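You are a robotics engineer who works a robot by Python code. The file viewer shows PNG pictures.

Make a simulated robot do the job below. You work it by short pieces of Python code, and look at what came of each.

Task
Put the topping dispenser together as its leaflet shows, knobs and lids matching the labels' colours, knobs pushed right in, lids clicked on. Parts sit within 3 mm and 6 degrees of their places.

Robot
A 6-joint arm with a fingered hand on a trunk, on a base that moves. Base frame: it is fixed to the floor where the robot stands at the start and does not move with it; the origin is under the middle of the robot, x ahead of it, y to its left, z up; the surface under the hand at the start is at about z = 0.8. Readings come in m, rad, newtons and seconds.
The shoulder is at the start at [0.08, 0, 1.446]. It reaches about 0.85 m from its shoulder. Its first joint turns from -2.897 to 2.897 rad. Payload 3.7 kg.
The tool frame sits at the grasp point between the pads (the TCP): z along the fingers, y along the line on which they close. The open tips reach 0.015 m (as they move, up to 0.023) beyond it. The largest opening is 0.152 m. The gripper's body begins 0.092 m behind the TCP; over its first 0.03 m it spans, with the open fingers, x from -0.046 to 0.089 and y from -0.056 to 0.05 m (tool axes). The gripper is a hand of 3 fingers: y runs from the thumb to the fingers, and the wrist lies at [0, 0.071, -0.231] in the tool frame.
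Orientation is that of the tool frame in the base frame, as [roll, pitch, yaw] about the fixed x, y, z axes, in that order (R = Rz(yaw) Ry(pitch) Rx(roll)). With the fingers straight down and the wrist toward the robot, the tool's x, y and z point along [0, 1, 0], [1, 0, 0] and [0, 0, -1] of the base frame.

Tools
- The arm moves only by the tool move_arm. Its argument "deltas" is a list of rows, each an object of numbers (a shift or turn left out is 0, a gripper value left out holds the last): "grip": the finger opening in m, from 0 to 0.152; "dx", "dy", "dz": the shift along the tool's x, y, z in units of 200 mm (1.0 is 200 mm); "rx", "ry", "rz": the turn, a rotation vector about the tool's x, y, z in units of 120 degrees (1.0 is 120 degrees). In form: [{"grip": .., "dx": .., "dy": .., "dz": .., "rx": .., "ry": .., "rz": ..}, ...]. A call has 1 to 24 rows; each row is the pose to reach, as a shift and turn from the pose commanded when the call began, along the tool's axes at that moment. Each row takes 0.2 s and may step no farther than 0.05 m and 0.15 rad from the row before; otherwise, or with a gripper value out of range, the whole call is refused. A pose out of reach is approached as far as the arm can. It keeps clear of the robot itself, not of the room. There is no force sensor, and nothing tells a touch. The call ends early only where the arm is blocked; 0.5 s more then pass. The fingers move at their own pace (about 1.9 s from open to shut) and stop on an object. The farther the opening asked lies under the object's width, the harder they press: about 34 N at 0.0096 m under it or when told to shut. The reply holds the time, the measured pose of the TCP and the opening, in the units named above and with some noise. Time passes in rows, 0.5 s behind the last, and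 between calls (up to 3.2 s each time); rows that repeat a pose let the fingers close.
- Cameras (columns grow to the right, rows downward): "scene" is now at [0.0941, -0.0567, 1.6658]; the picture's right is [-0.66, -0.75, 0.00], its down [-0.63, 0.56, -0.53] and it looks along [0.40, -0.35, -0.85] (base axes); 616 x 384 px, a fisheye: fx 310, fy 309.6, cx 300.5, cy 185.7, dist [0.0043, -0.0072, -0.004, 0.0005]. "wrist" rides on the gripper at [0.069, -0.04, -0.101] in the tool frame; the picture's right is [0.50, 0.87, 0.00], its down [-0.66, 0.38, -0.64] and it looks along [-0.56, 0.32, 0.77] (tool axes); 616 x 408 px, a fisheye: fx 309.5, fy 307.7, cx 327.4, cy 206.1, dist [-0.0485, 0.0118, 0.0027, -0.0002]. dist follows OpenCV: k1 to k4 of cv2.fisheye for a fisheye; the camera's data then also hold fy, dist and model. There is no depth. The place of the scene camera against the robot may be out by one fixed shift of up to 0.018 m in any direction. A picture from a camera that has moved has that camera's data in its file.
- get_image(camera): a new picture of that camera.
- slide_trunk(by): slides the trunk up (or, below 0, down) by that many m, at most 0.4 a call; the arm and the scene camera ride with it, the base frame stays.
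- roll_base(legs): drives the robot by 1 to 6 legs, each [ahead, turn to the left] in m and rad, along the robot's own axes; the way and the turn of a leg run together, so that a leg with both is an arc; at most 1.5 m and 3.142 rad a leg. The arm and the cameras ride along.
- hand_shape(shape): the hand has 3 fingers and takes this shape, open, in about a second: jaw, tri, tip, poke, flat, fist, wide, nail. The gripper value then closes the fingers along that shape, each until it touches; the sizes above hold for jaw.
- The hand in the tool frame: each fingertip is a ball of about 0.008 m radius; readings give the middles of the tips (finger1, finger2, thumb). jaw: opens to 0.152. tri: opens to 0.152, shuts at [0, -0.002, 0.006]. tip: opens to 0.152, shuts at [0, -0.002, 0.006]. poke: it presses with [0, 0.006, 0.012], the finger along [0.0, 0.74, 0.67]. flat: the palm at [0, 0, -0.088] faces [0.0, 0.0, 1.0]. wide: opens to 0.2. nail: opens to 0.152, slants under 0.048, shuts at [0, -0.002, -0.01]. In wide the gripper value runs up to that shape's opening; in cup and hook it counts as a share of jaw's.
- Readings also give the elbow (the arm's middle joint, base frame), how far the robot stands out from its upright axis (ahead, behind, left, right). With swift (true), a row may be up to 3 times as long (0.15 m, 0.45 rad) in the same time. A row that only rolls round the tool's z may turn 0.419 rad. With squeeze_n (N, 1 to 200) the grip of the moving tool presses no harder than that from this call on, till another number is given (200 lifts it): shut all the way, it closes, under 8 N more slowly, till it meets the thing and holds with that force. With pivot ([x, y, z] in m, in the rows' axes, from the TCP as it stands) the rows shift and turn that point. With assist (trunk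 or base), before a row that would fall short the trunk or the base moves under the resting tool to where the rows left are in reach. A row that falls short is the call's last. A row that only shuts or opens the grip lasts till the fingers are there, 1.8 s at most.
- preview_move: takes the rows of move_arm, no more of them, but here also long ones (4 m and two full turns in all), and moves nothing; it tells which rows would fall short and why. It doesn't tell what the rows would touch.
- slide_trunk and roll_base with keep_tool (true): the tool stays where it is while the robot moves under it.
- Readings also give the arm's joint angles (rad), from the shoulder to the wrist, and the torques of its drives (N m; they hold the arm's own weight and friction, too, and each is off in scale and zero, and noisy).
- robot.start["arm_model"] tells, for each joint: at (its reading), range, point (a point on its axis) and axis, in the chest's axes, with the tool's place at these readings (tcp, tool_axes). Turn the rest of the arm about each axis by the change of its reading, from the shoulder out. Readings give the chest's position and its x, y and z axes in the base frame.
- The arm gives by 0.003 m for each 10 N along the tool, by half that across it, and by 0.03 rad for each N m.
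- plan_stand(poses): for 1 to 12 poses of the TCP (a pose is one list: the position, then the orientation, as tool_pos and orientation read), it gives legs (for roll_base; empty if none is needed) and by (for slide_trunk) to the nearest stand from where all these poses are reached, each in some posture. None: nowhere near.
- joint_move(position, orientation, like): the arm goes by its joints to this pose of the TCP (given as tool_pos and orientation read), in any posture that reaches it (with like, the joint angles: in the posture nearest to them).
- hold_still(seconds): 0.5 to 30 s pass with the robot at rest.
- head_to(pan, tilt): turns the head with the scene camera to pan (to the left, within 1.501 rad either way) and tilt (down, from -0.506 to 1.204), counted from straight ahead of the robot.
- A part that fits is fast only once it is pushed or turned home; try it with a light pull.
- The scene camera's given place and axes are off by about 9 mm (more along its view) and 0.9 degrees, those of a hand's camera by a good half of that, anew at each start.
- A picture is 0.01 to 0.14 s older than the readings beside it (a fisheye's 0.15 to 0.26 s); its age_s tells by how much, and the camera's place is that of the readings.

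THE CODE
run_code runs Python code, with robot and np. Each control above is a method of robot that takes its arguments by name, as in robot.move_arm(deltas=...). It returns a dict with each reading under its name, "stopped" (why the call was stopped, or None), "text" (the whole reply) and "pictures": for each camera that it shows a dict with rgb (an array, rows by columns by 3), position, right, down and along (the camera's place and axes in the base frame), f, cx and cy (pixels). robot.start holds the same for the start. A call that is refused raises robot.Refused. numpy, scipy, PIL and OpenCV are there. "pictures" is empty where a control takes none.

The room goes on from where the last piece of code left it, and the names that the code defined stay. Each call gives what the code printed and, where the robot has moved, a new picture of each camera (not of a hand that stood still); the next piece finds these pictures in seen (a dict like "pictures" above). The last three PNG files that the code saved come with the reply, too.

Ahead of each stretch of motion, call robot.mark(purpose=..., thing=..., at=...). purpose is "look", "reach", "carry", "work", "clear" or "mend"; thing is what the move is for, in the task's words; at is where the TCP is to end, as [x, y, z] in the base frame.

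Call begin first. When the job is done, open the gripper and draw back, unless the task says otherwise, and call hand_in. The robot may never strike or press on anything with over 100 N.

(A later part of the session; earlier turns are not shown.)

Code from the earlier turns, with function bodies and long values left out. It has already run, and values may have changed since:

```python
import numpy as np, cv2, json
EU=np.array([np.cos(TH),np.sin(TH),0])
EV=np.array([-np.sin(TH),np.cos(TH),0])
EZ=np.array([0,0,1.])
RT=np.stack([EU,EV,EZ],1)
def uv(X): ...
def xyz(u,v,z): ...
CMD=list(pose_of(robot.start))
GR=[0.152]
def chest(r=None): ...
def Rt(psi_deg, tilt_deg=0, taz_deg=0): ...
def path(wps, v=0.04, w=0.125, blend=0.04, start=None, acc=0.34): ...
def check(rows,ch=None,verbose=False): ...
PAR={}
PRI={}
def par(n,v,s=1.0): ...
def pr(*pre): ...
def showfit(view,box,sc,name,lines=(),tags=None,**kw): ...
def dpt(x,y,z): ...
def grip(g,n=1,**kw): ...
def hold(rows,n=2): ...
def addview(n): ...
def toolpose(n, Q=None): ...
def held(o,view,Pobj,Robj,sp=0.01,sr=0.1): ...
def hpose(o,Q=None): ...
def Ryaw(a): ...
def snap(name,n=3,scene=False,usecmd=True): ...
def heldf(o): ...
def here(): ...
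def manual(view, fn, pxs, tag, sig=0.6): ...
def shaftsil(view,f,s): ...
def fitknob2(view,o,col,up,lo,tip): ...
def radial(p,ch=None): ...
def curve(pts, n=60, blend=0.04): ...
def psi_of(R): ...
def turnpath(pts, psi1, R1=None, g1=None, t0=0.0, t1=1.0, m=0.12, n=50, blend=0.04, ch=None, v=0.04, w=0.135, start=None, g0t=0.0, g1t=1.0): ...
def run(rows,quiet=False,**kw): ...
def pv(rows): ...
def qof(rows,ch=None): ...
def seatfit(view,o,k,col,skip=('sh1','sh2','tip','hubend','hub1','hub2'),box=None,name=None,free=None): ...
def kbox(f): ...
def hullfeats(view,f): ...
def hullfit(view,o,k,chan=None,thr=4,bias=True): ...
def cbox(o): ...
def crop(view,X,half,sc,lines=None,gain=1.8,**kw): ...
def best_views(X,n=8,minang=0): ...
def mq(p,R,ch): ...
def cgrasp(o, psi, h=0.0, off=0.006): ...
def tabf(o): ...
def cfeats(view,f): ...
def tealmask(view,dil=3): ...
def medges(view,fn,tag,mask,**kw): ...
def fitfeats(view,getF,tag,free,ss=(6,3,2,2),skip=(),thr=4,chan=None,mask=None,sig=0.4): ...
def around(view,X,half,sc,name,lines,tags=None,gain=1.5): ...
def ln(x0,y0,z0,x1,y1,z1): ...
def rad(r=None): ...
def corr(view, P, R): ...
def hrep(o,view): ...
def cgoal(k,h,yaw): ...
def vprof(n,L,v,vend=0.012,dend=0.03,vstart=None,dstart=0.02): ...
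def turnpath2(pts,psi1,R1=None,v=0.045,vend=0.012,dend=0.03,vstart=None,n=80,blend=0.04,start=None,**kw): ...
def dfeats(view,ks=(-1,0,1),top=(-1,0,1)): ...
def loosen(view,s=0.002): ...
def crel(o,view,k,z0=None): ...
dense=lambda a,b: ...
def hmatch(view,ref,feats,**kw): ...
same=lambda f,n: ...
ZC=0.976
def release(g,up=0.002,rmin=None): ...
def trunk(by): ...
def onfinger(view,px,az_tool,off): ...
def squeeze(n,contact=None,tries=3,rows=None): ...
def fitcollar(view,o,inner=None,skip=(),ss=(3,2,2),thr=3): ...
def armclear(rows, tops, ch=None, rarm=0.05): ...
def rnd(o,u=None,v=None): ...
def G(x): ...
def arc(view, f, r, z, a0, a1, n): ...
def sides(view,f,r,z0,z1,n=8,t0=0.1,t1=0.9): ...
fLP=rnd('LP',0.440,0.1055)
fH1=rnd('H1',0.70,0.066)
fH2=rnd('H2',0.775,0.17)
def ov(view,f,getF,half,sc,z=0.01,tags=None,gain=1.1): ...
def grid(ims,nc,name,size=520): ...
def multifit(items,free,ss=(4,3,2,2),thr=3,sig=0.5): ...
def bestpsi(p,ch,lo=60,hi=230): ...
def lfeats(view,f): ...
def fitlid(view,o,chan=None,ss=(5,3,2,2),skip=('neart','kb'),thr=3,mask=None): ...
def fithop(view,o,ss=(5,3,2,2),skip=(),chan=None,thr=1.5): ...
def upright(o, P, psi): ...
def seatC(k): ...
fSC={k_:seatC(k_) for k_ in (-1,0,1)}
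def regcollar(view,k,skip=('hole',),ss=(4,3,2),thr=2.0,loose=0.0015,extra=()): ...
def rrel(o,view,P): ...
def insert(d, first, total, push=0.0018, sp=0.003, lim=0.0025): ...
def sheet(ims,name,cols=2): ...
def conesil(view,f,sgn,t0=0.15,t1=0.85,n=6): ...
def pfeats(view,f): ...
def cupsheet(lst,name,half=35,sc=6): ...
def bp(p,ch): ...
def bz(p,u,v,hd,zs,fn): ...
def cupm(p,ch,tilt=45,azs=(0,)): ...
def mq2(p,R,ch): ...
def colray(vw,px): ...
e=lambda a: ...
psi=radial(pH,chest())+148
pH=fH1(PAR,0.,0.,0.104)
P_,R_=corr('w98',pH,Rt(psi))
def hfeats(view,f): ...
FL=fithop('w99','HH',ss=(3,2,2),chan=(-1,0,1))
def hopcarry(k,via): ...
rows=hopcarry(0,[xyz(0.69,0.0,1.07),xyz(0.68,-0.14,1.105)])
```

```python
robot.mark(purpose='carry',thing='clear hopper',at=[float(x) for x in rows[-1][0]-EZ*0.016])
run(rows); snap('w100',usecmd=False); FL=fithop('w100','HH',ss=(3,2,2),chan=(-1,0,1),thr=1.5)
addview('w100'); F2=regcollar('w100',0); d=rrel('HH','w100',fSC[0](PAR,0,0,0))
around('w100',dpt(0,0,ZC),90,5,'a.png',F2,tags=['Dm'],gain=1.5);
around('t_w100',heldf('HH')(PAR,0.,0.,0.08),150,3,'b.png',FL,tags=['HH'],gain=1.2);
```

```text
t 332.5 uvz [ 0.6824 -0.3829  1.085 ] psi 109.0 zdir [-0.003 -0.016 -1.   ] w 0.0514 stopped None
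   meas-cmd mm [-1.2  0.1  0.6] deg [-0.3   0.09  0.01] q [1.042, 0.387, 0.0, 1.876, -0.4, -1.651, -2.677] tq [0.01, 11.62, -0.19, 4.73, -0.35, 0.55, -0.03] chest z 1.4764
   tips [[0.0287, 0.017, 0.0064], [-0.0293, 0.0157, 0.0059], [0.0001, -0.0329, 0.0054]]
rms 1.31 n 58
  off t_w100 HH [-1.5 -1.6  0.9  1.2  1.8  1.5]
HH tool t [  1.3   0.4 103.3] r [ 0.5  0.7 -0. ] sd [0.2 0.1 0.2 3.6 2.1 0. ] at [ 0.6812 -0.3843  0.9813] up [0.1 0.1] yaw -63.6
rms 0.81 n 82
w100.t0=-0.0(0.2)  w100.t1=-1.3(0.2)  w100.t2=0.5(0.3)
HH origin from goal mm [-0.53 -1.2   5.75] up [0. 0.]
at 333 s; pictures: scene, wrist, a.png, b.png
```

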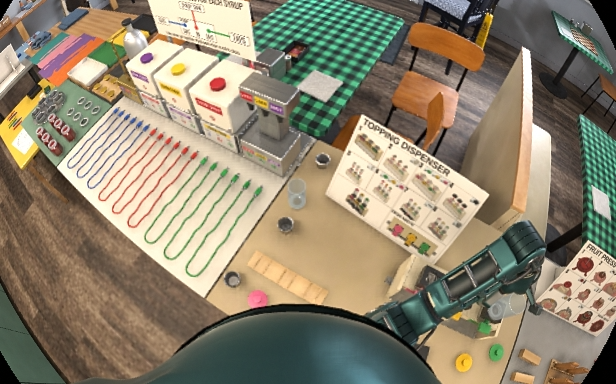

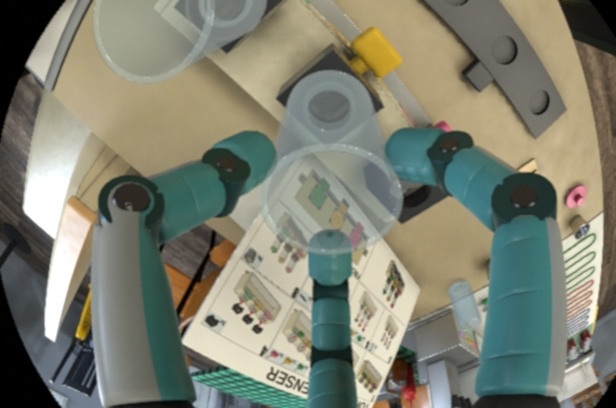

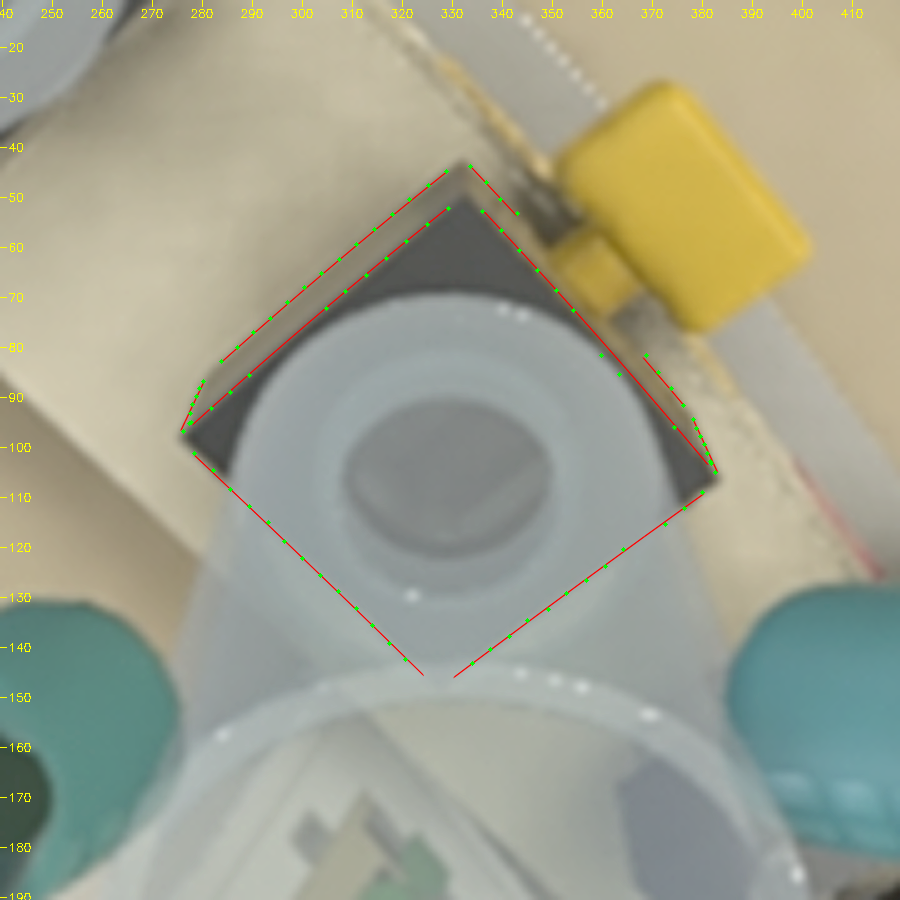

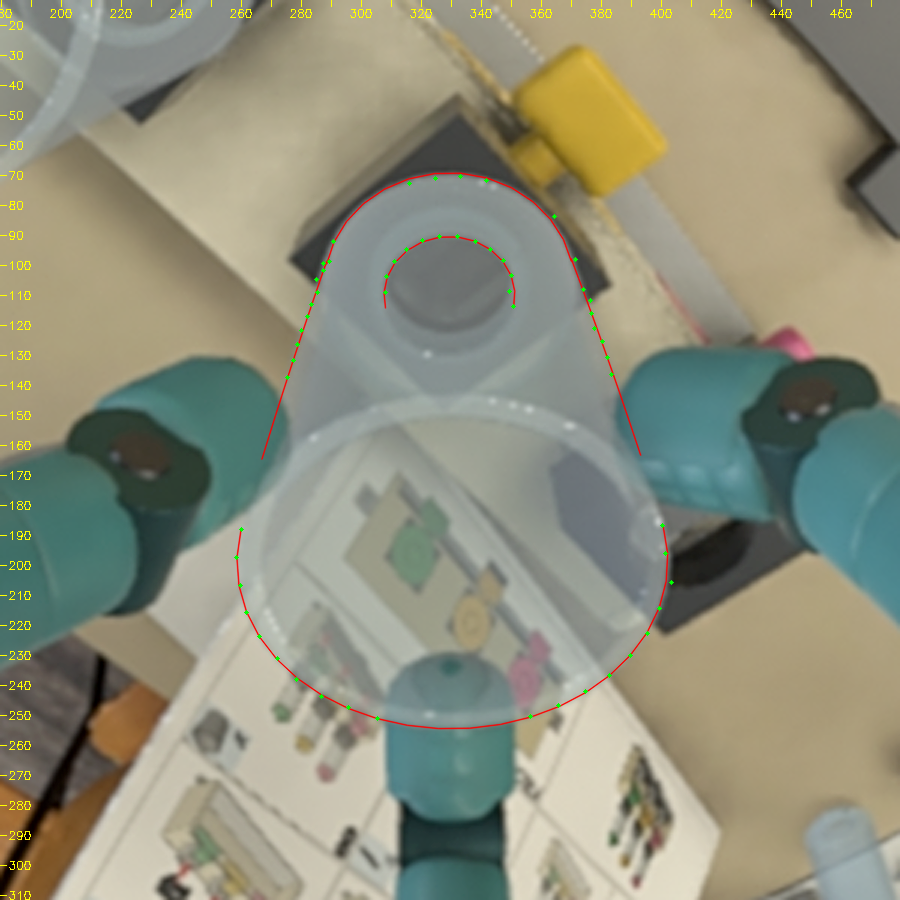

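```python
ok=insert(d,0.009,d[2]/1000+0.0114); snap('w101',usecmd=False); addview('w101')
FL=fithop('w101','HH',ss=(3,2,2),chan=(-1,0,1),thr=1.5); F2=regcollar('w101',0); d2=rrel('HH','w101',fSC[0](PAR,0,0,0))
around('w101',dpt(0,0,ZC),90,5,'a.png',F2,tags=['Dm'],gain=1.5);
```

```text
force by the hand (u,v,z) N [ 0.  -0.6 -0.9]
short by mm -0.3
t 336.7 uvz [ 0.6831 -0.3826  1.0698] psi 109.0 zdir [-0.002 -0.013 -1.   ] w 0.0515 stopped None
   meas-cmd mm [-0.9 -0.8  4.4] deg [-0.1   0.04  0.  ] q [1.042, 0.368, 0.0, 1.843, -0.394, -1.602, -2.656] tq [0.16, 8.18, -0.75, 1.85, -0.06, 0.18, -0.07] chest z 1.4765
   tips [[0.0287, 0.017, 0.0064], [-0.028, 0.015, 0.0062], [0.0002, -0.0325, 0.0044]]
force by the hand (u,v,z) N [ 0.4 -1.  -9.5]
went down mm 15.2
rms 1.27 n 57
  off t_w101 HH [-0.4  0.2 -0.3 -2.   0.7  0.9]
HH tool t [  1.2   0.4 102.4] r [0.6 0.7 0. ] sd [0.1 0.1 0.2 3.4 2.1 0. ] at [ 0.6821 -0.3835  0.968 ] up [-0.2 -0.1] yaw -63.5
rms 1.07 n 84
w101.t0=-0.8(0.2)  w101.t1=-1.0(0.2)  w101.t2=-0.0(0.3)
HH origin from goal mm [-0.42 -0.32 -8.  ] up [-0.2 -0.1]
at 337 s; pictures: scene, wrist, a.png
```

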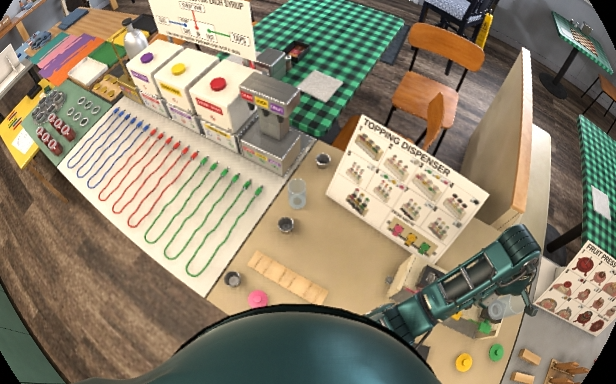

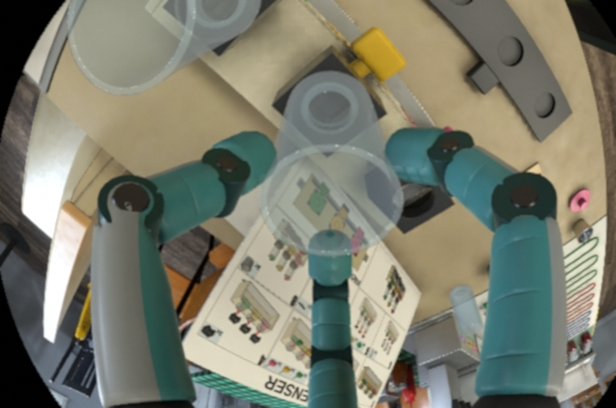

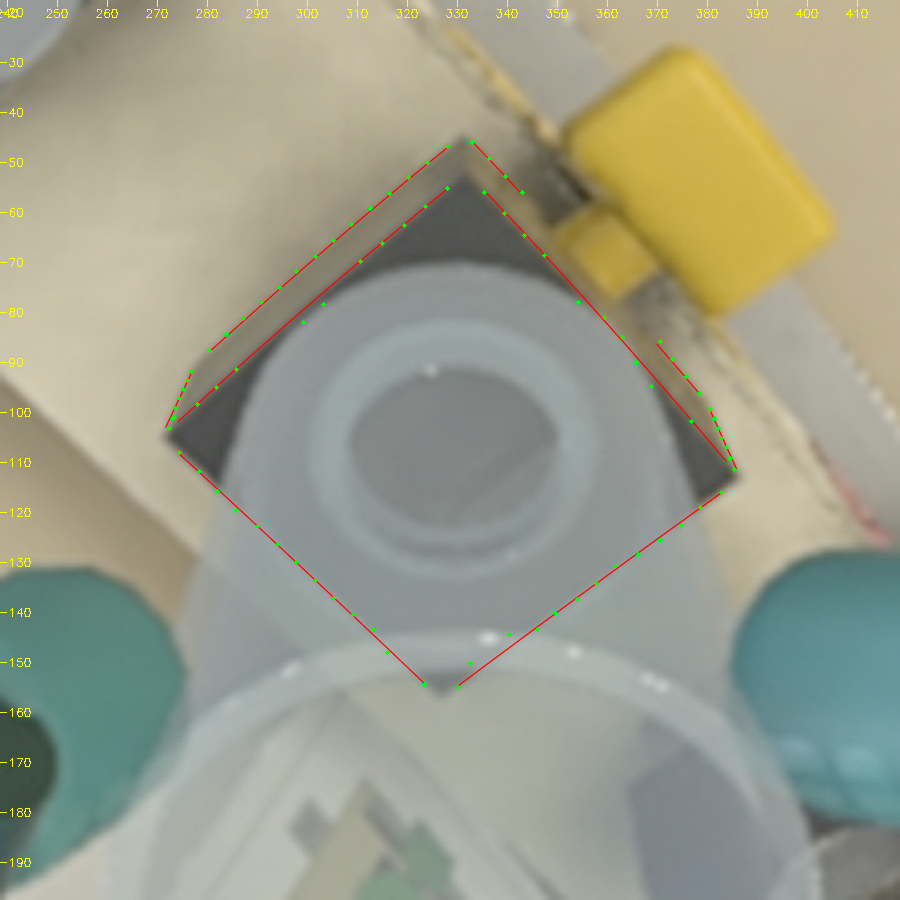

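```python
robot.mark(purpose='clear',thing='clear hopper',at=[float(x) for x in CMD[0]+EZ*0.05])
release(0.067,up=0.004); run(hold(path([(CMD[0]+EZ*0.045,None,None,0.02)]),1)); snap('w102',usecmd=False); addview('w102')
def stackf(k,nm):
    par(nm+'.x',0,0.003); par(nm+'.y',0,0.003); par(nm+'.z',-0.010,0.005); par(nm+'.a',0,0.03); par(nm+'.b',0,0.03)
    def f(Q,x,y,z):
        x,y,z=np.broadcast_arrays(x,y,z); O=fSC[k](Q,0.,0.,0.); ex,ey,ez=[fSC[k](Q,*e)-O for e in np.eye(3)]
        X=np.stack([x+Q[nm+'.x']+Q[nm+'.a']*z,y+Q[nm+'.y']+Q[nm+'.b']*z,z+Q[nm+'.z']-Q[nm+'.a']*x-Q[nm+'.b']*y],-1)
        return O+X@np.stack([ex,ey,ez])
    return f
fHS={k:stackf(k,f'HS{k}') for k in (-1,0,1)}
print(fSC[0](PAR,0.,0.,1.)-fSC[0](PAR,0.,0.,0.))
F2=regcollar('w102',0); L_=[]
for k in (0,-1):
    L_+=fitfeats('w102',lambda v_:hfeats(v_,fHS[k]),f'HS{k}',lambda n:n.startswith(f'HS{k}.'),ss=(4,3,2),thr=1.5,mask=tealmask('w102',2)); pr(f'HS{k}.')
showfit('w102',(130,0,430,260),4,'a.png',L_+F2,sharp=0.4,gain=1.3);
```

```text
released [0.04143429 0.04098109 0.04090196]
t 339.5 uvz [ 0.6849 -0.3825  1.1149] psi 109.0 zdir [-0.004 -0.009 -1.   ] w 0.0676 stopped None
   meas-cmd mm [ 0.8 -0.8  0.5] deg [0.09 0.17 0.  ] q [1.038, 0.443, 0.0, 1.916, -0.403, -1.742, -2.714] tq [0.4, 12.24, -0.67, 3.92, -0.31, 0.44, -0.11] chest z 1.4752
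   tips [[0.0356, 0.0212, 0.006], [-0.0356, 0.0203, 0.0062], [-0.0004, -0.0409, 0.0069]]
[0. 0. 1.]
rms 0.97 n 82
w102.t0=-1.6(0.2)  w102.t1=-1.2(0.2)  w102.t2=-0.4(0.4)
rms 0.97 n 71
HS0.x=0.3(0.2)  HS0.y=-0.4(0.1)  HS0.z=-10.1(0.4)  HS0.a=-14.2(2.7)  HS0.b=19.1(2.5)
rms 0.85 n 38
HS-1.x=1.2(0.1)  HS-1.y=0.9(0.4)  HS-1.z=-8.4(1.3)  HS-1.a=-2.9(3.7)  HS-1.b=2.5(6.7)
at 339 s; pictures: scene, wrist, a.png
```

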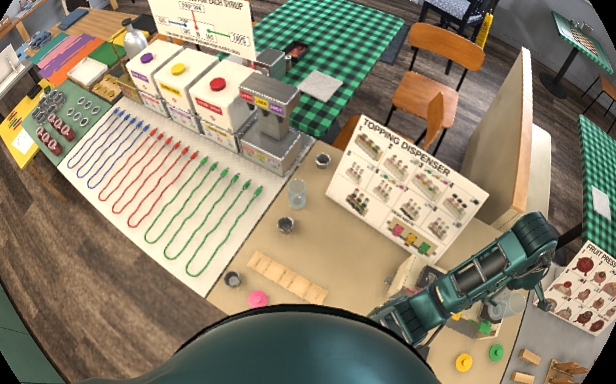

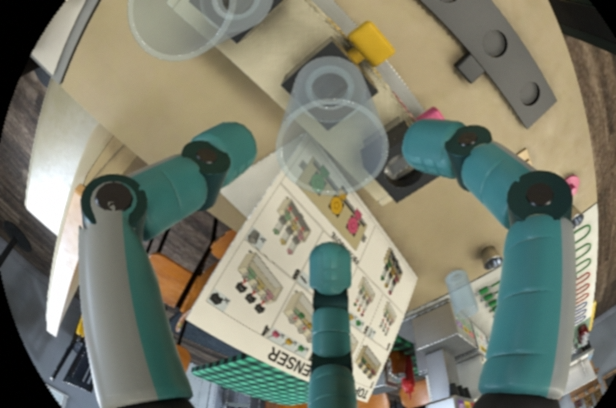

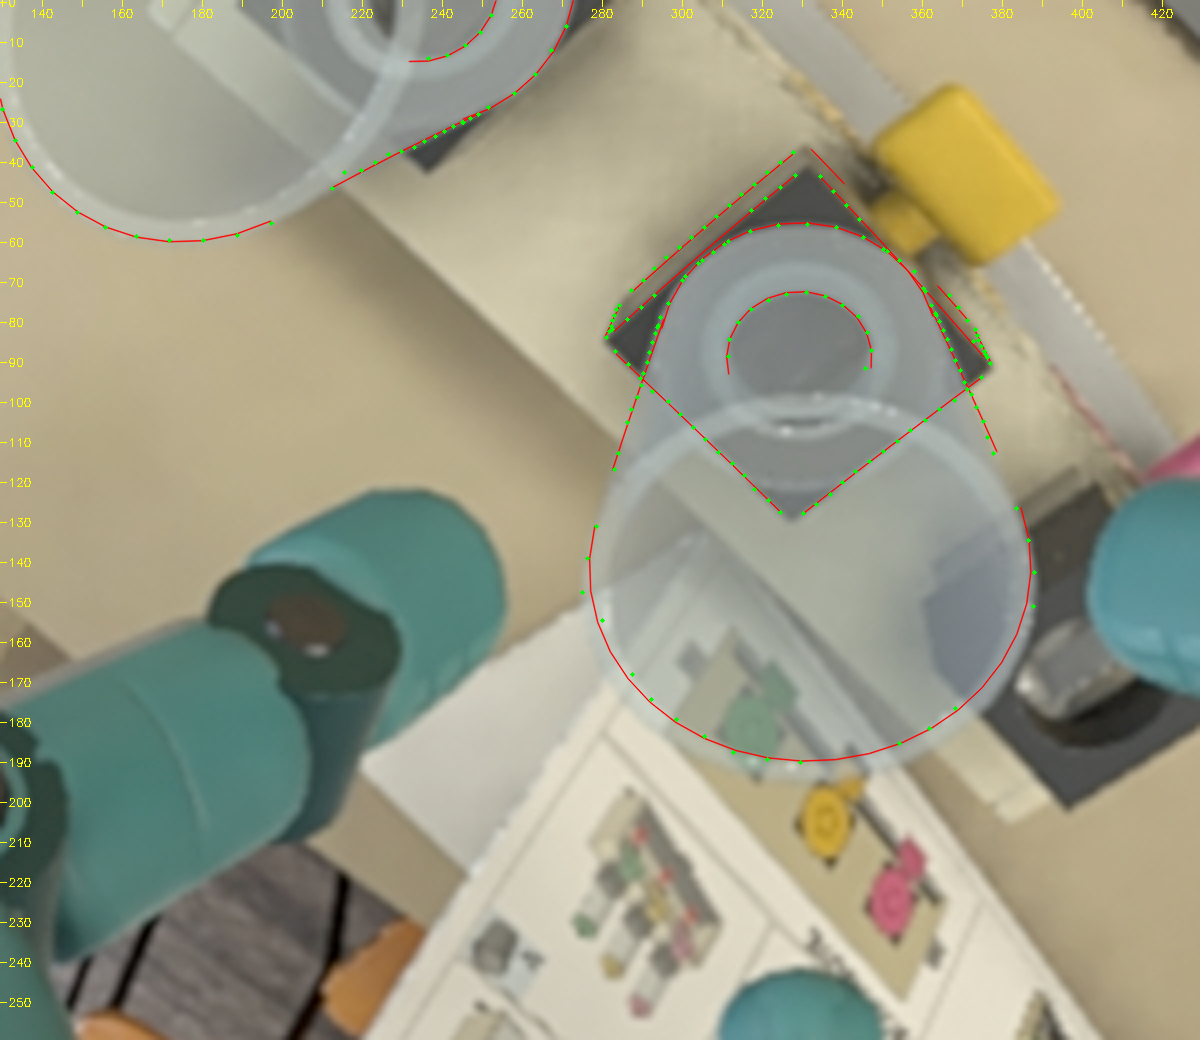

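```python
pH=fH2(PAR,0.,0.,0.104); ch=chest(); psi=radial(pH,ch)+143; print(psi)
rows=hold(turnpath2([xyz(0.70,-0.27,1.115),xyz(0.75,0.08,1.02),pH+EZ*0.06,pH+EZ*0.03],psi,Rt(psi),t0=0.0,t1=0.85,m=0.05,v=0.045,vend=0.012,dend=0.03,vstart=0.02,blend=0.08),2); check(rows); pv(rows)
print(armclear(rows,[(dpt(0,-0.105,1.078),0.028),(dpt(0,0,1.078),0.028)]))
robot.mark(purpose='reach',thing='clear hopper',at=[float(x) for x in pH])
run(rows); snap('w103',usecmd=False); addview('w103')
FL=fitfeats('w103',lambda v_:hfeats(v_,fH2),'H2f',lambda n:n in('H2.u','H2.v'),ss=(5,3,2,2),thr=1.5,chan=(-1,0,1),skip=('bore',),mask=tealmask('w103',2))
print(PAR['H2.u'],PAR['H2.v'],uv(toolpose('w103')[0]))
around('w103',fH2(PAR,0.,0.,0.07),140,3,'a.png',FL,tags=['H2f'],gain=1.2);
```

```text
174.34438986045865
psi 109.0 -> 174.3 max tilt 0.0
rows 21 min margin 0.18 max joint step 0.18 lowest elbow 1.15 end q [-0.22  0.46  1.18 -0.5  -1.13 -2.3 ]
preview: every row is in reach
fingertips at the last pose, as now bent (base frame): [[0.756, -0.09, 0.929], [0.784, -0.023, 0.929], [0.828, -0.081, 0.929]]
(0.096, array([ 0.6846, -0.3782,  1.1145]), array([ 0.6821, -0.3843,  1.078 ]))
t 343.7 uvz [0.7736 0.1701 0.9356] psi 174.4 zdir [-0.002  0.    -1.   ] w 0.0676 stopped None
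   meas-cmd mm [-0.5  0.2 -0. ] deg [0.01 0.09 0.06] q [-0.215, 0.461, 0.0, 1.169, -0.501, -1.129, -2.3] tq [0.17, 13.41, -0.28, 5.28, -0.38, 0.3, -0.11] chest z 1.4752
   tips [[0.0356, 0.0212, 0.006], [-0.0356, 0.0203, 0.0062], [-0.0004, -0.0409, 0.0069]]
rms 0.97 n 66
0.7743193019132468 0.1695985431370808 [0.774  0.1711 0.9367]
at 344 s; pictures: scene, wrist, a.png
```

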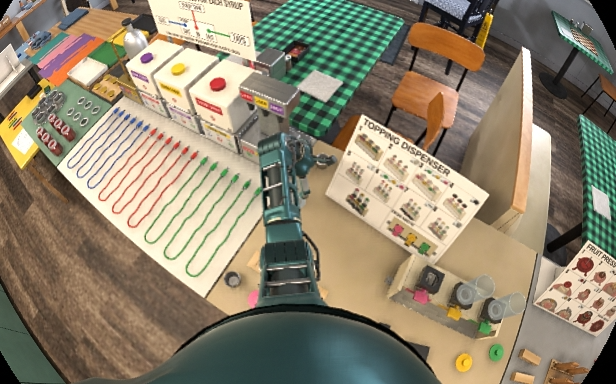

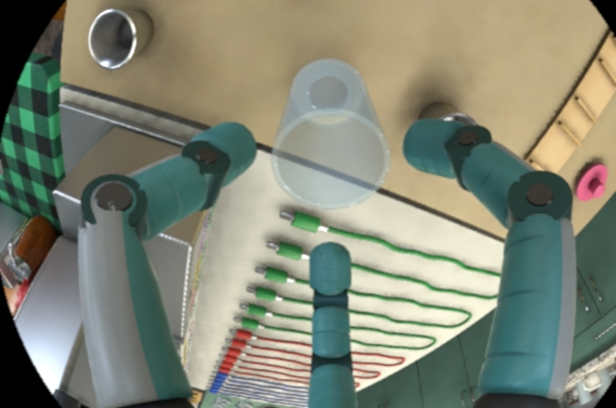

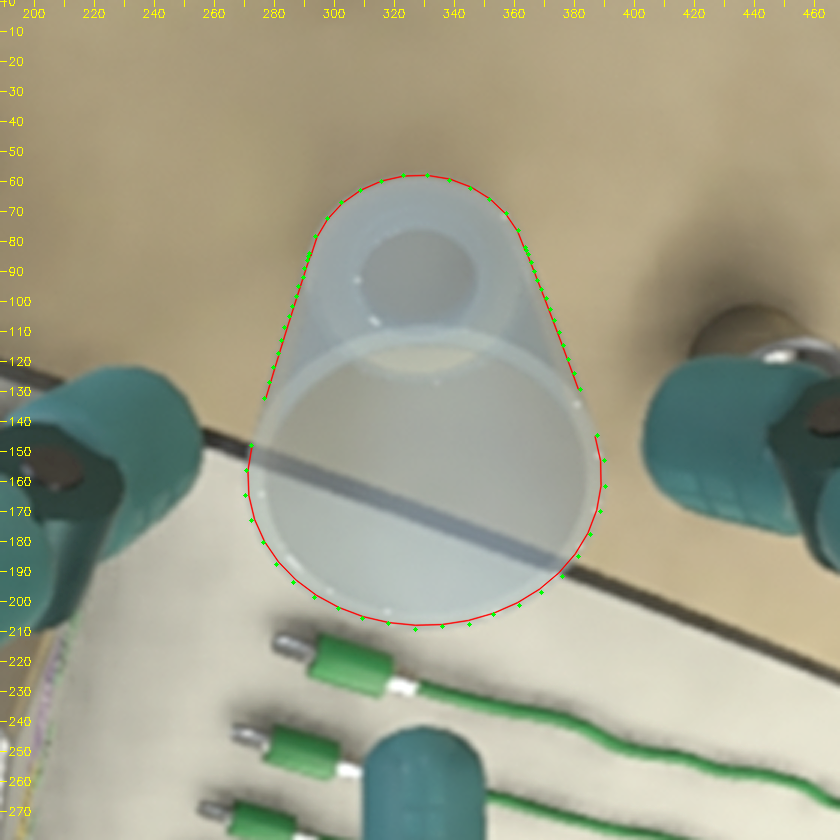

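```python
pH=fH2(PAR,0.,0.,0.104); P_,R_=corr('w103',pH,Rt(psi))
run(hold(path([(P_,R_,None,0.01)]),1),quiet=True)
grip(0.058,1,quiet=True,squeeze_n=14); grip(0.046,2); print(rad())
snap('w104',usecmd=False); held('HH','w104',fH2(PAR,0.,0.,0.0005),Ryaw(0),sr=(0.06,0.06,1e-5)); FL=fithop('w104','HH',ss=(4,3,2),chan=(-1,0,1))
around('t_w104',heldf('HH')(PAR,0.,0.,0.08),150,3,'a.png',FL,tags=['HH'],gain=1.2);
rows=hopcarry(1,[xyz(0.745,0.07,1.05),xyz(0.70,-0.10,1.10)]); pv(rows); print(armclear(rows,[(dpt(0,-0.105,1.078),0.028),(dpt(0,0,1.078),0.028)]))
```

```text
t 347.7 uvz [0.7755 0.1693 0.9053] psi 174.4 zdir [-0.002  0.    -1.   ] w 0.0513 stopped None
   meas-cmd mm [1.1 0.9 0.8] deg [0.04 0.12 0.08] q [-0.209, 0.476, 0.0, 1.019, -0.536, -1.009, -2.229] tq [0.01, 13.71, -0.21, 4.82, -0.45, 0.38, -0.09] chest z 1.4752
   tips [[0.0297, 0.0176, 0.0064], [-0.0289, 0.0164, 0.0061], [-0.0005, -0.0323, 0.0058]]
[0.03452318 0.03322905 0.03230387]
rms 0.64 n 64
HH tool t [  0.6   1.  100.5] r [0.6 0.9 0. ] sd [0.1 0.1 0.2 3.5 2.1 0. ] at [0.7744 0.1683 0.8044] up [ 0.9 -0.6] yaw 0.0
psi 174.3 -> 120.6 max tilt 0.0
rows 22 min margin 0.10 max joint step 0.20 lowest elbow 1.15 end q [ 0.82  0.24  2.11 -0.42 -1.74 -2.7 ]
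[0.7733892  0.16791226 0.80685543] 174 0.0
[0.77221893 0.16399865 0.84017188] 174 0.0
[0.75770646 0.11554631 0.90003032] 167 0.2
[0.74075669 0.05686458 0.94918641] 156 0.4
[ 0.7215381  -0.01518894  0.97430043] 146 0.6
[ 0.70288592 -0.08921647  0.99376645] 136 0.8
[ 0.69001335 -0.16675566  0.99700335] 126 1.0
[ 0.6829818  -0.24134931  0.99502043] 121 1.1
[ 0.6829089  -0.27567835  0.99191897] 121 1.1
[ 0.6829089  -0.27929562  0.98231691] 121 1.1
[ 0.6829089  -0.27929562  0.981     ] 121 1.1
preview: every row is in reach
fingertips at the last pose, as now bent (base frame): [[0.54, -0.457, 1.075], [0.596, -0.443, 1.075], [0.58, -0.498, 1.076]]
(0.089, array([ 0.6839, -0.278 ,  1.0815]), array([ 0.6821, -0.3843,  1.078 ]))
at 348 s; pictures: scene, wrist, a.png
```

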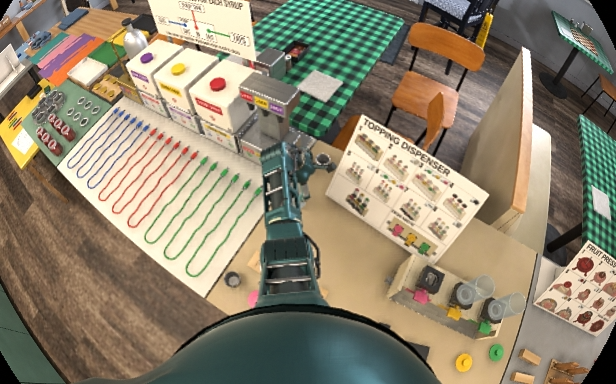

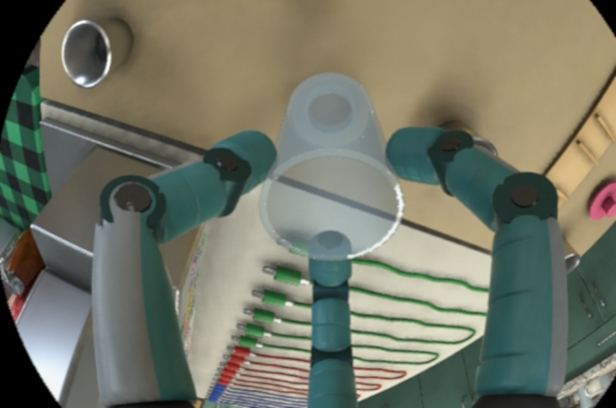

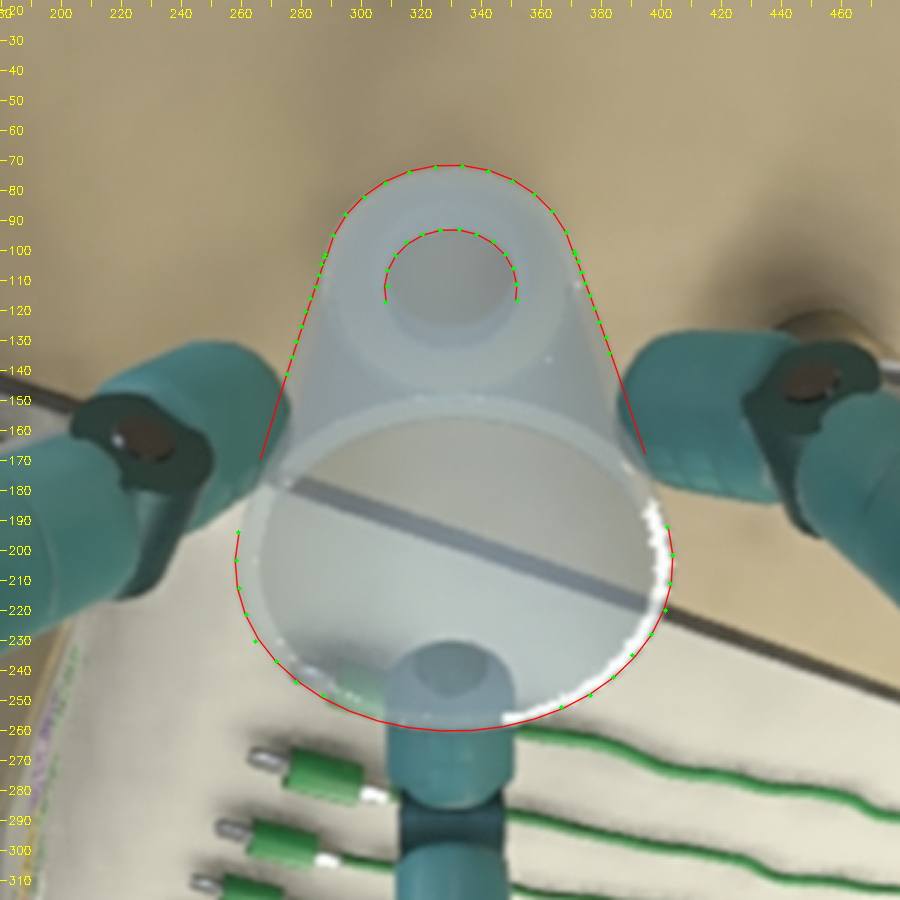

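```python
rows=[(p+EZ*0.002*min(1,i/4),R_,g) for i,(p,R_,g) in enumerate(rows)]
robot.mark(purpose='carry',thing='clear hopper',at=[float(x) for x in rows[-1][0]-EZ*0.016])
run(rows); snap('w105',usecmd=False); FL=fithop('w105','HH',ss=(2,2),chan=(-1,0,1),thr=1.5)
addview('w105'); F2=regcollar('w105',1); d=rrel('HH','w105',fSC[1](PAR,0,0,0))
around('w105',dpt(0,0.105,ZC),90,5,'a.png',F2,tags=['Dm'],gain=1.5);
around('t_w105',heldf('HH')(PAR,0.,0.,0.08),150,3,'b.png',FL,tags=['HH'],gain=1.2);
```

```text
t 352.6 uvz [ 0.6828 -0.2805  1.0834] psi 120.8 zdir [ 0.002 -0.017 -1.   ] w 0.0513 stopped None
   meas-cmd mm [-1.1 -2.4 -0.1] deg [ 0.09 -0.11  0.21] q [0.82, 0.239, 0.0, 2.114, -0.412, -1.733, -2.704] tq [0.08, 9.54, -0.22, 3.99, -0.37, 0.54, -0.07] chest z 1.4752
   tips [[0.0289, 0.0171, 0.0044], [-0.0289, 0.0164, 0.0061], [-0.0005, -0.0323, 0.0058]]
rms 1.35 n 60
  off t_w105 HH [ 1.2  1.6  1.8 -0.2 -0.1 -0.3]
HH tool t [ 0.6  0.7 99.9] r [0.6 0.8 0. ] sd [0.1 0.1 0.2 3.5 2.2 0. ] at [ 0.6831 -0.2807  0.9833] up [-0.2 -0.1] yaw -53.5
rms 1.03 n 83
  off w105 Dm [ 0.2  0.1 -2.  -1.7]
w105.t0=-0.8(0.2)  w105.t1=-0.6(0.2)  w105.t2=0.6(0.3)
HH origin from goal mm [-0.48 -2.13  7.85] up [-0.2 -0.1]
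at 353 s; pictures: scene, wrist, a.png, b.png
```

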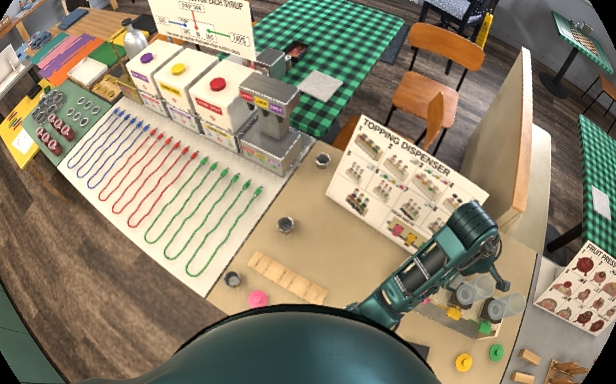

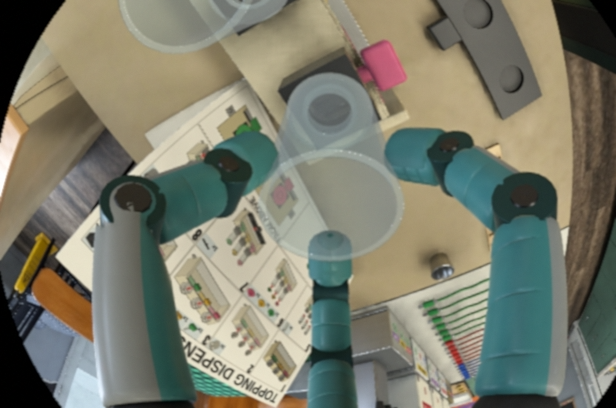

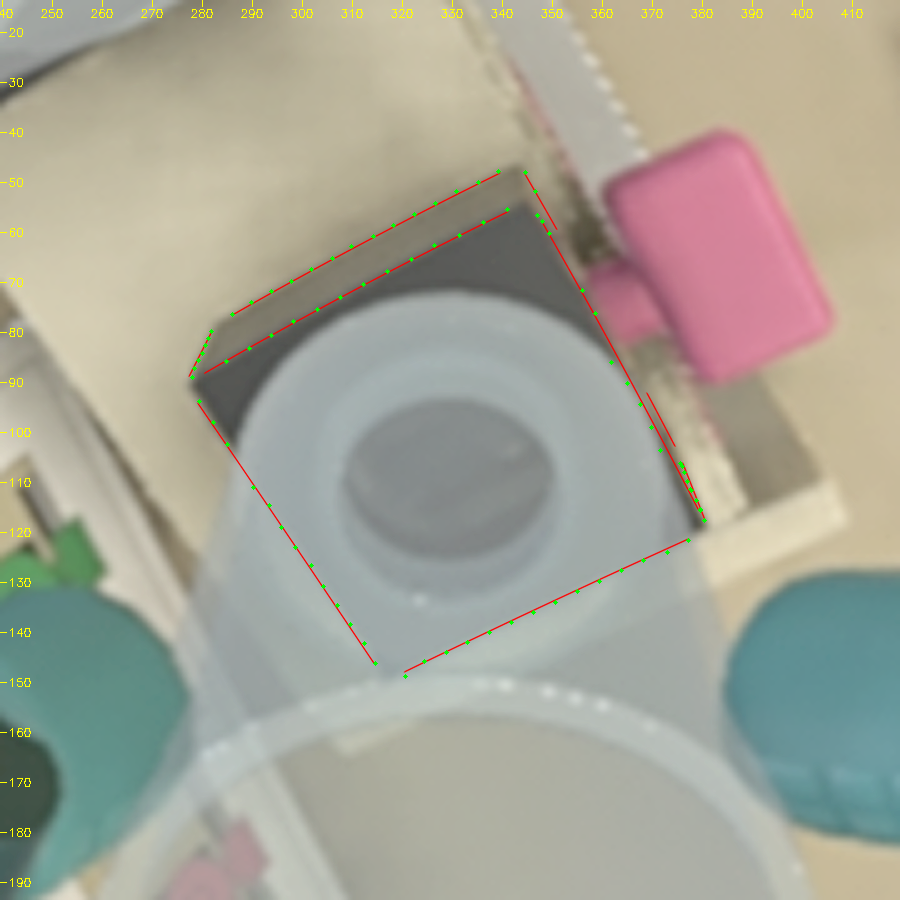

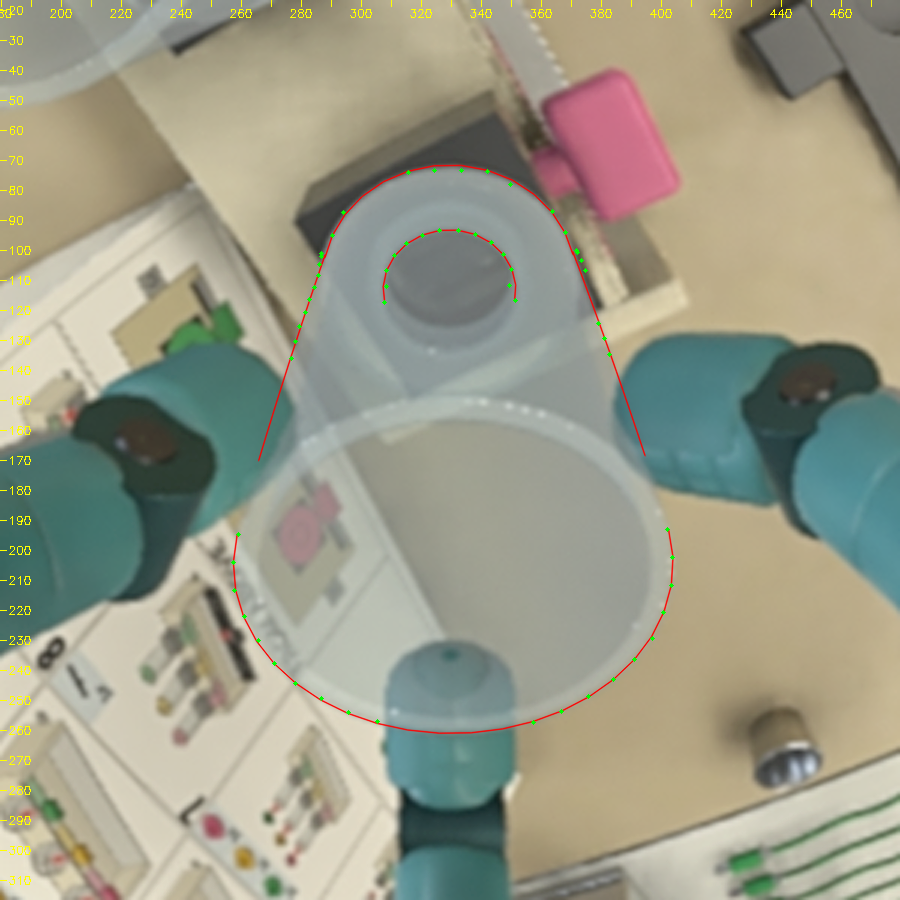

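```python
d[:2]*=0.8
ok=insert(d,0.011,d[2]/1000+0.0095); snap('w106',usecmd=False); addview('w106')
FL=fithop('w106','HH',ss=(2,2),chan=(-1,0,1),thr=1.5); F2=regcollar('w106',1); d2=rrel('HH','w106',fSC[1](PAR,0,0,0))
around('w106',dpt(0,0.105,ZC),90,5,'a.png',F2,tags=['Dm'],gain=1.5);
```

```text
force by the hand (u,v,z) N [ 0.3 -0.1 -6.7]
short by mm 3.4
CAUGHT
rms 1.09 n 53
  off t_w106 HH [ 1.2 -0.8  1.8 -0.2  1.3  0.5]
HH tool t [-0.3  0.5 99.4] r [1.  0.5 0. ] sd [0.2 0.1 0.2 3.5 2.2 0. ] at [ 0.6846 -0.2788  0.977 ] up [-1.   0.2] yaw -53.6
rms 1.04 n 83
  off w106 Dm [-0.1 -0.3 -2. ]
w106.t0=-0.1(0.2)  w106.t1=-0.3(0.2)  w106.t2=0.2(0.3)
HH origin from goal mm [1.56 0.19 1.19] up [-0.9  0.2]
at 355 s; pictures: scene, wrist, a.png
```

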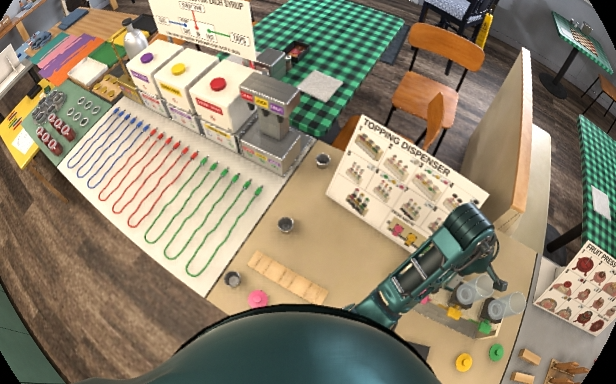

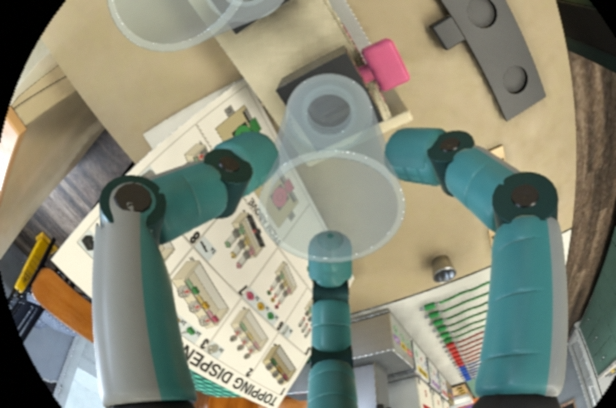

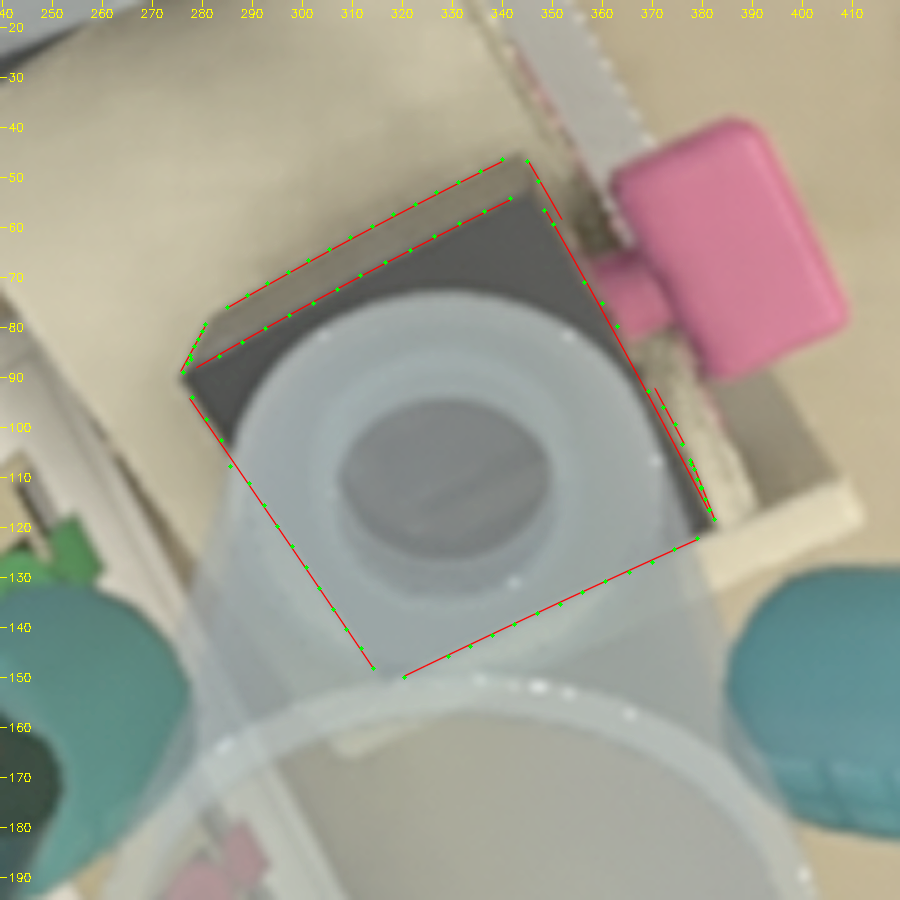

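```python
robot.mark(purpose='mend',thing='clear hopper',at=[float(x) for x in CMD[0]-EZ*0.007])
P=CMD[0]+EZ*0.004-EU*0.0014-EV*0.0001
run([(CMD[0]+EZ*0.004,CMD[1],GR[0]),(P,CMD[1],GR[0])],quiet=True)
ok=insert(np.zeros(3),0.005,0.0115); snap('w107',usecmd=False); addview('w107')
FL=fithop('w107','HH',ss=(2,2),chan=(-1,0,1),thr=1.5); F2=regcollar('w107',1); d2=rrel('HH','w107',fSC[1](PAR,0,0,0))
around('w107',dpt(0,0.105,ZC),90,5,'a.png',F2,tags=['Dm'],gain=1.5);
```

```text
force by the hand (u,v,z) N [-0.1  0.1  0.6]
short by mm -1.7
t 359.8 uvz [ 0.6813 -0.2784  1.0649] psi 120.8 zdir [ 0.006 -0.022 -1.   ] w 0.0518 stopped None
   meas-cmd mm [-1.6 -2.   1.7] deg [-0.18 -0.33  0.21] q [0.813, 0.204, 0.0, 2.086, -0.414, -1.676, -2.672] tq [-0.13, 5.64, -0.23, 2.82, 0.01, -0.2, -0.05] chest z 1.4767
   tips [[0.0289, 0.0171, 0.0044], [-0.0288, 0.0174, 0.0045], [-0.0002, -0.0316, 0.0047]]
force by the hand (u,v,z) N [-1.1  1.2 -5.4]
went down mm 11.9
rms 0.98 n 61
HH tool t [ 0.8  0.9 99.2] r [ 0.6  1.  -0. ] sd [0.1 0.1 0.2 3.6 2.1 0. ] at [ 0.6817 -0.2794  0.9668] up [-0.3  0.1] yaw -53.6
rms 1.42 n 85
w107.t0=0.5(0.2)  w107.t1=-1.3(0.2)  w107.t2=0.7(0.3)
HH origin from goal mm [-0.43 -0.99 -8.47] up [-0.3  0.1]
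at 360 s; pictures: scene, wrist, a.png
```

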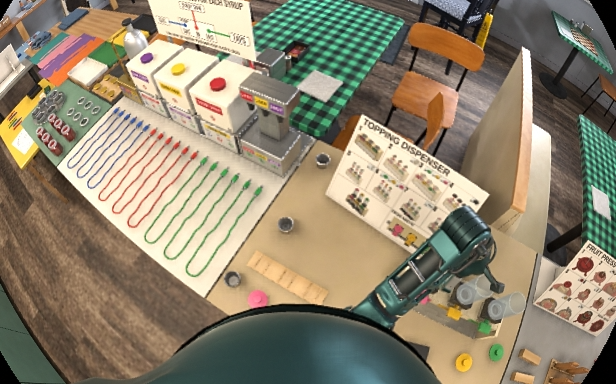

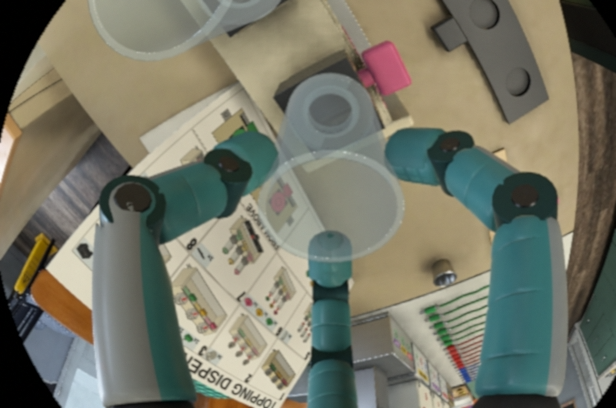

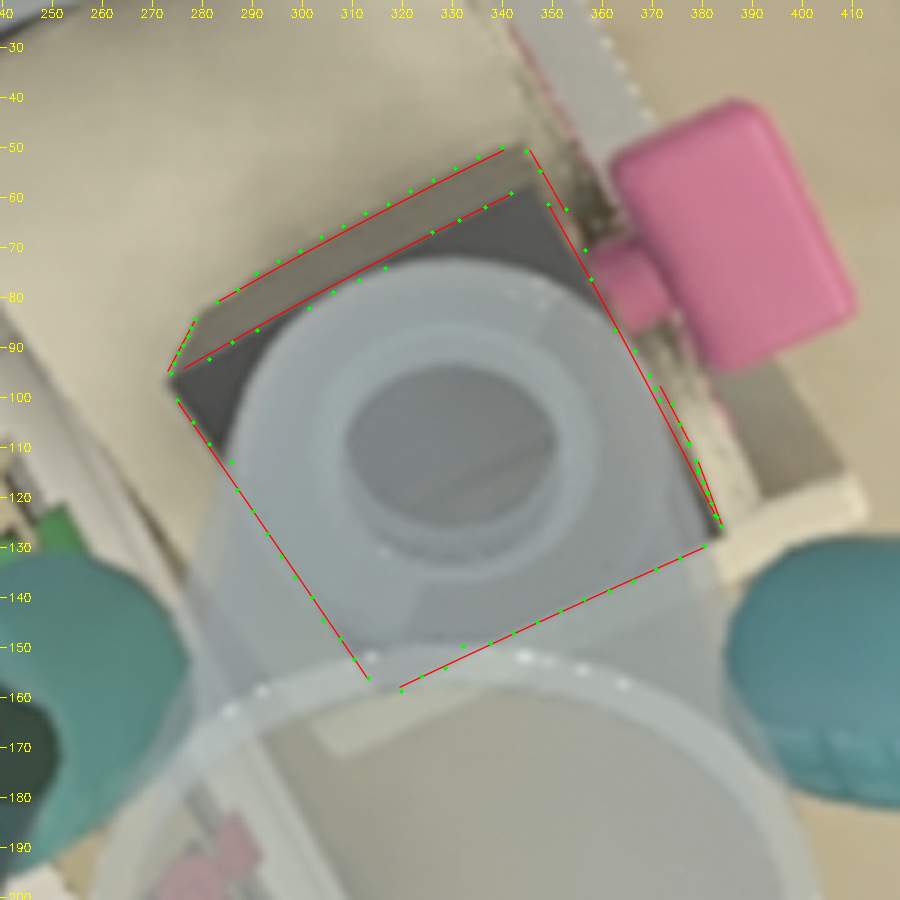

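```python
robot.mark(purpose='clear',thing='clear hopper',at=[float(x) for x in CMD[0]+EZ*0.05])
release(0.067,up=0.002); run(hold(path([(CMD[0]+EZ*0.047,None,None,0.02)]),1)); snap('w108',usecmd=False); addview('w108')
F2=regcollar('w108',1); L_=[]
for k in (1,0):
    for n_ in 'xyzab': PAR[f'HS{k}.{n_}']=PRI[f'HS{k}.{n_}'][0]
    PAR[f'HS{k}.z']=-0.009
    L_+=fitfeats('w108',lambda v_:hfeats(v_,fHS[k]),f'HS{k}',lambda n:n.startswith(f'HS{k}.'),ss=(3,2,2),thr=1.5,mask=tealmask('w108',2)); pr(f'HS{k}.')
showfit('w108',(130,0,430,260),4,'a.png',L_+F2,sharp=0.4,gain=1.3);
pL=fLP(PAR,0.,0.,0.0243); ch=chest(); psi=radial(pL,ch)+135; print(psi)
rows=hold(turnpath2([xyz(0.66,-0.17,1.11),xyz(0.50,0.08,0.95),pL+EZ*0.065,pL+EZ*0.033],psi,Rt(psi),g1=0.031,g0t=0.15,t0=0.0,t1=0.85,m=0.05,v=0.045,vend=0.012,dend=0.03,vstart=0.02,blend=0.08),2); check(rows); pv(rows)
print(armclear(rows,[(dpt(0,k*0.105,1.079),0.028) for k in (-1,0,1)])); print(qof(rows)[:,1].round(2))
```

```text
released [0.04082083 0.04171678 0.041603  ]
t 362.5 uvz [ 0.6815 -0.2777  1.1125] psi 120.7 zdir [ 0.002 -0.018 -1.   ] w 0.0685 stopped None
   meas-cmd mm [-1.3 -1.3  0.3] deg [ 0.04 -0.14  0.15] q [0.817, 0.293, 0.0, 2.171, -0.424, -1.836, -2.747] tq [0.94, 9.93, -0.38, 3.59, -0.22, 0.46, -0.05] chest z 1.4766
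   tips [[0.0353, 0.0205, 0.0062], [-0.0365, 0.0202, 0.0061], [0.0005, -0.0416, 0.0065]]
rms 1.29 n 85
  off w108 Dm [ 0.2 -1.2 -1.9]
w108.t0=-1.4(0.2)  w108.t1=-0.9(0.2)  w108.t2=-0.2(0.4)
rms 0.74 n 69
HS1.x=-1.0(0.2)  HS1.y=0.6(0.1)  HS1.z=-5.9(0.3)  HS1.a=-9.8(2.9)  HS1.b=5.3(2.0)
rms 1.27 n 24
  off w108 HS0 [-0.1 -0.3 -0.1  0.4  0.8 -2.5]
HS0.x=0.9(0.2)  HS0.y=-0.5(0.8)  HS0.z=-5.2(2.4)  HS0.a=8.4(4.2)  HS0.b=41.4(9.6)
199.46665602731287
psi 120.6 -> 199.5 max tilt 0.0
rows 20 min margin 0.09 max joint step 0.18 lowest elbow 1.13 end q [-0.99 -0.35  1.84 -0.65 -1.2  -1.92]
preview: every row is in reach
fingertips at the last pose, as now bent (base frame): [[0.432, -0.065, 0.853], [0.429, 0.007, 0.853], [0.493, -0.026, 0.853]]
(0.093, array([ 0.6796, -0.2612,  1.1119]), array([ 0.6829, -0.2793,  1.079 ]))
[ 0.29  0.27  0.23  0.16  0.07 -0.04 -0.15 -0.25 -0.32 -0.36 -0.37 -0.37
 -0.38 -0.37 -0.36 -0.35 -0.35 -0.35 -0.35 -0.35]
at 363 s; pictures: scene, wrist, a.png
```

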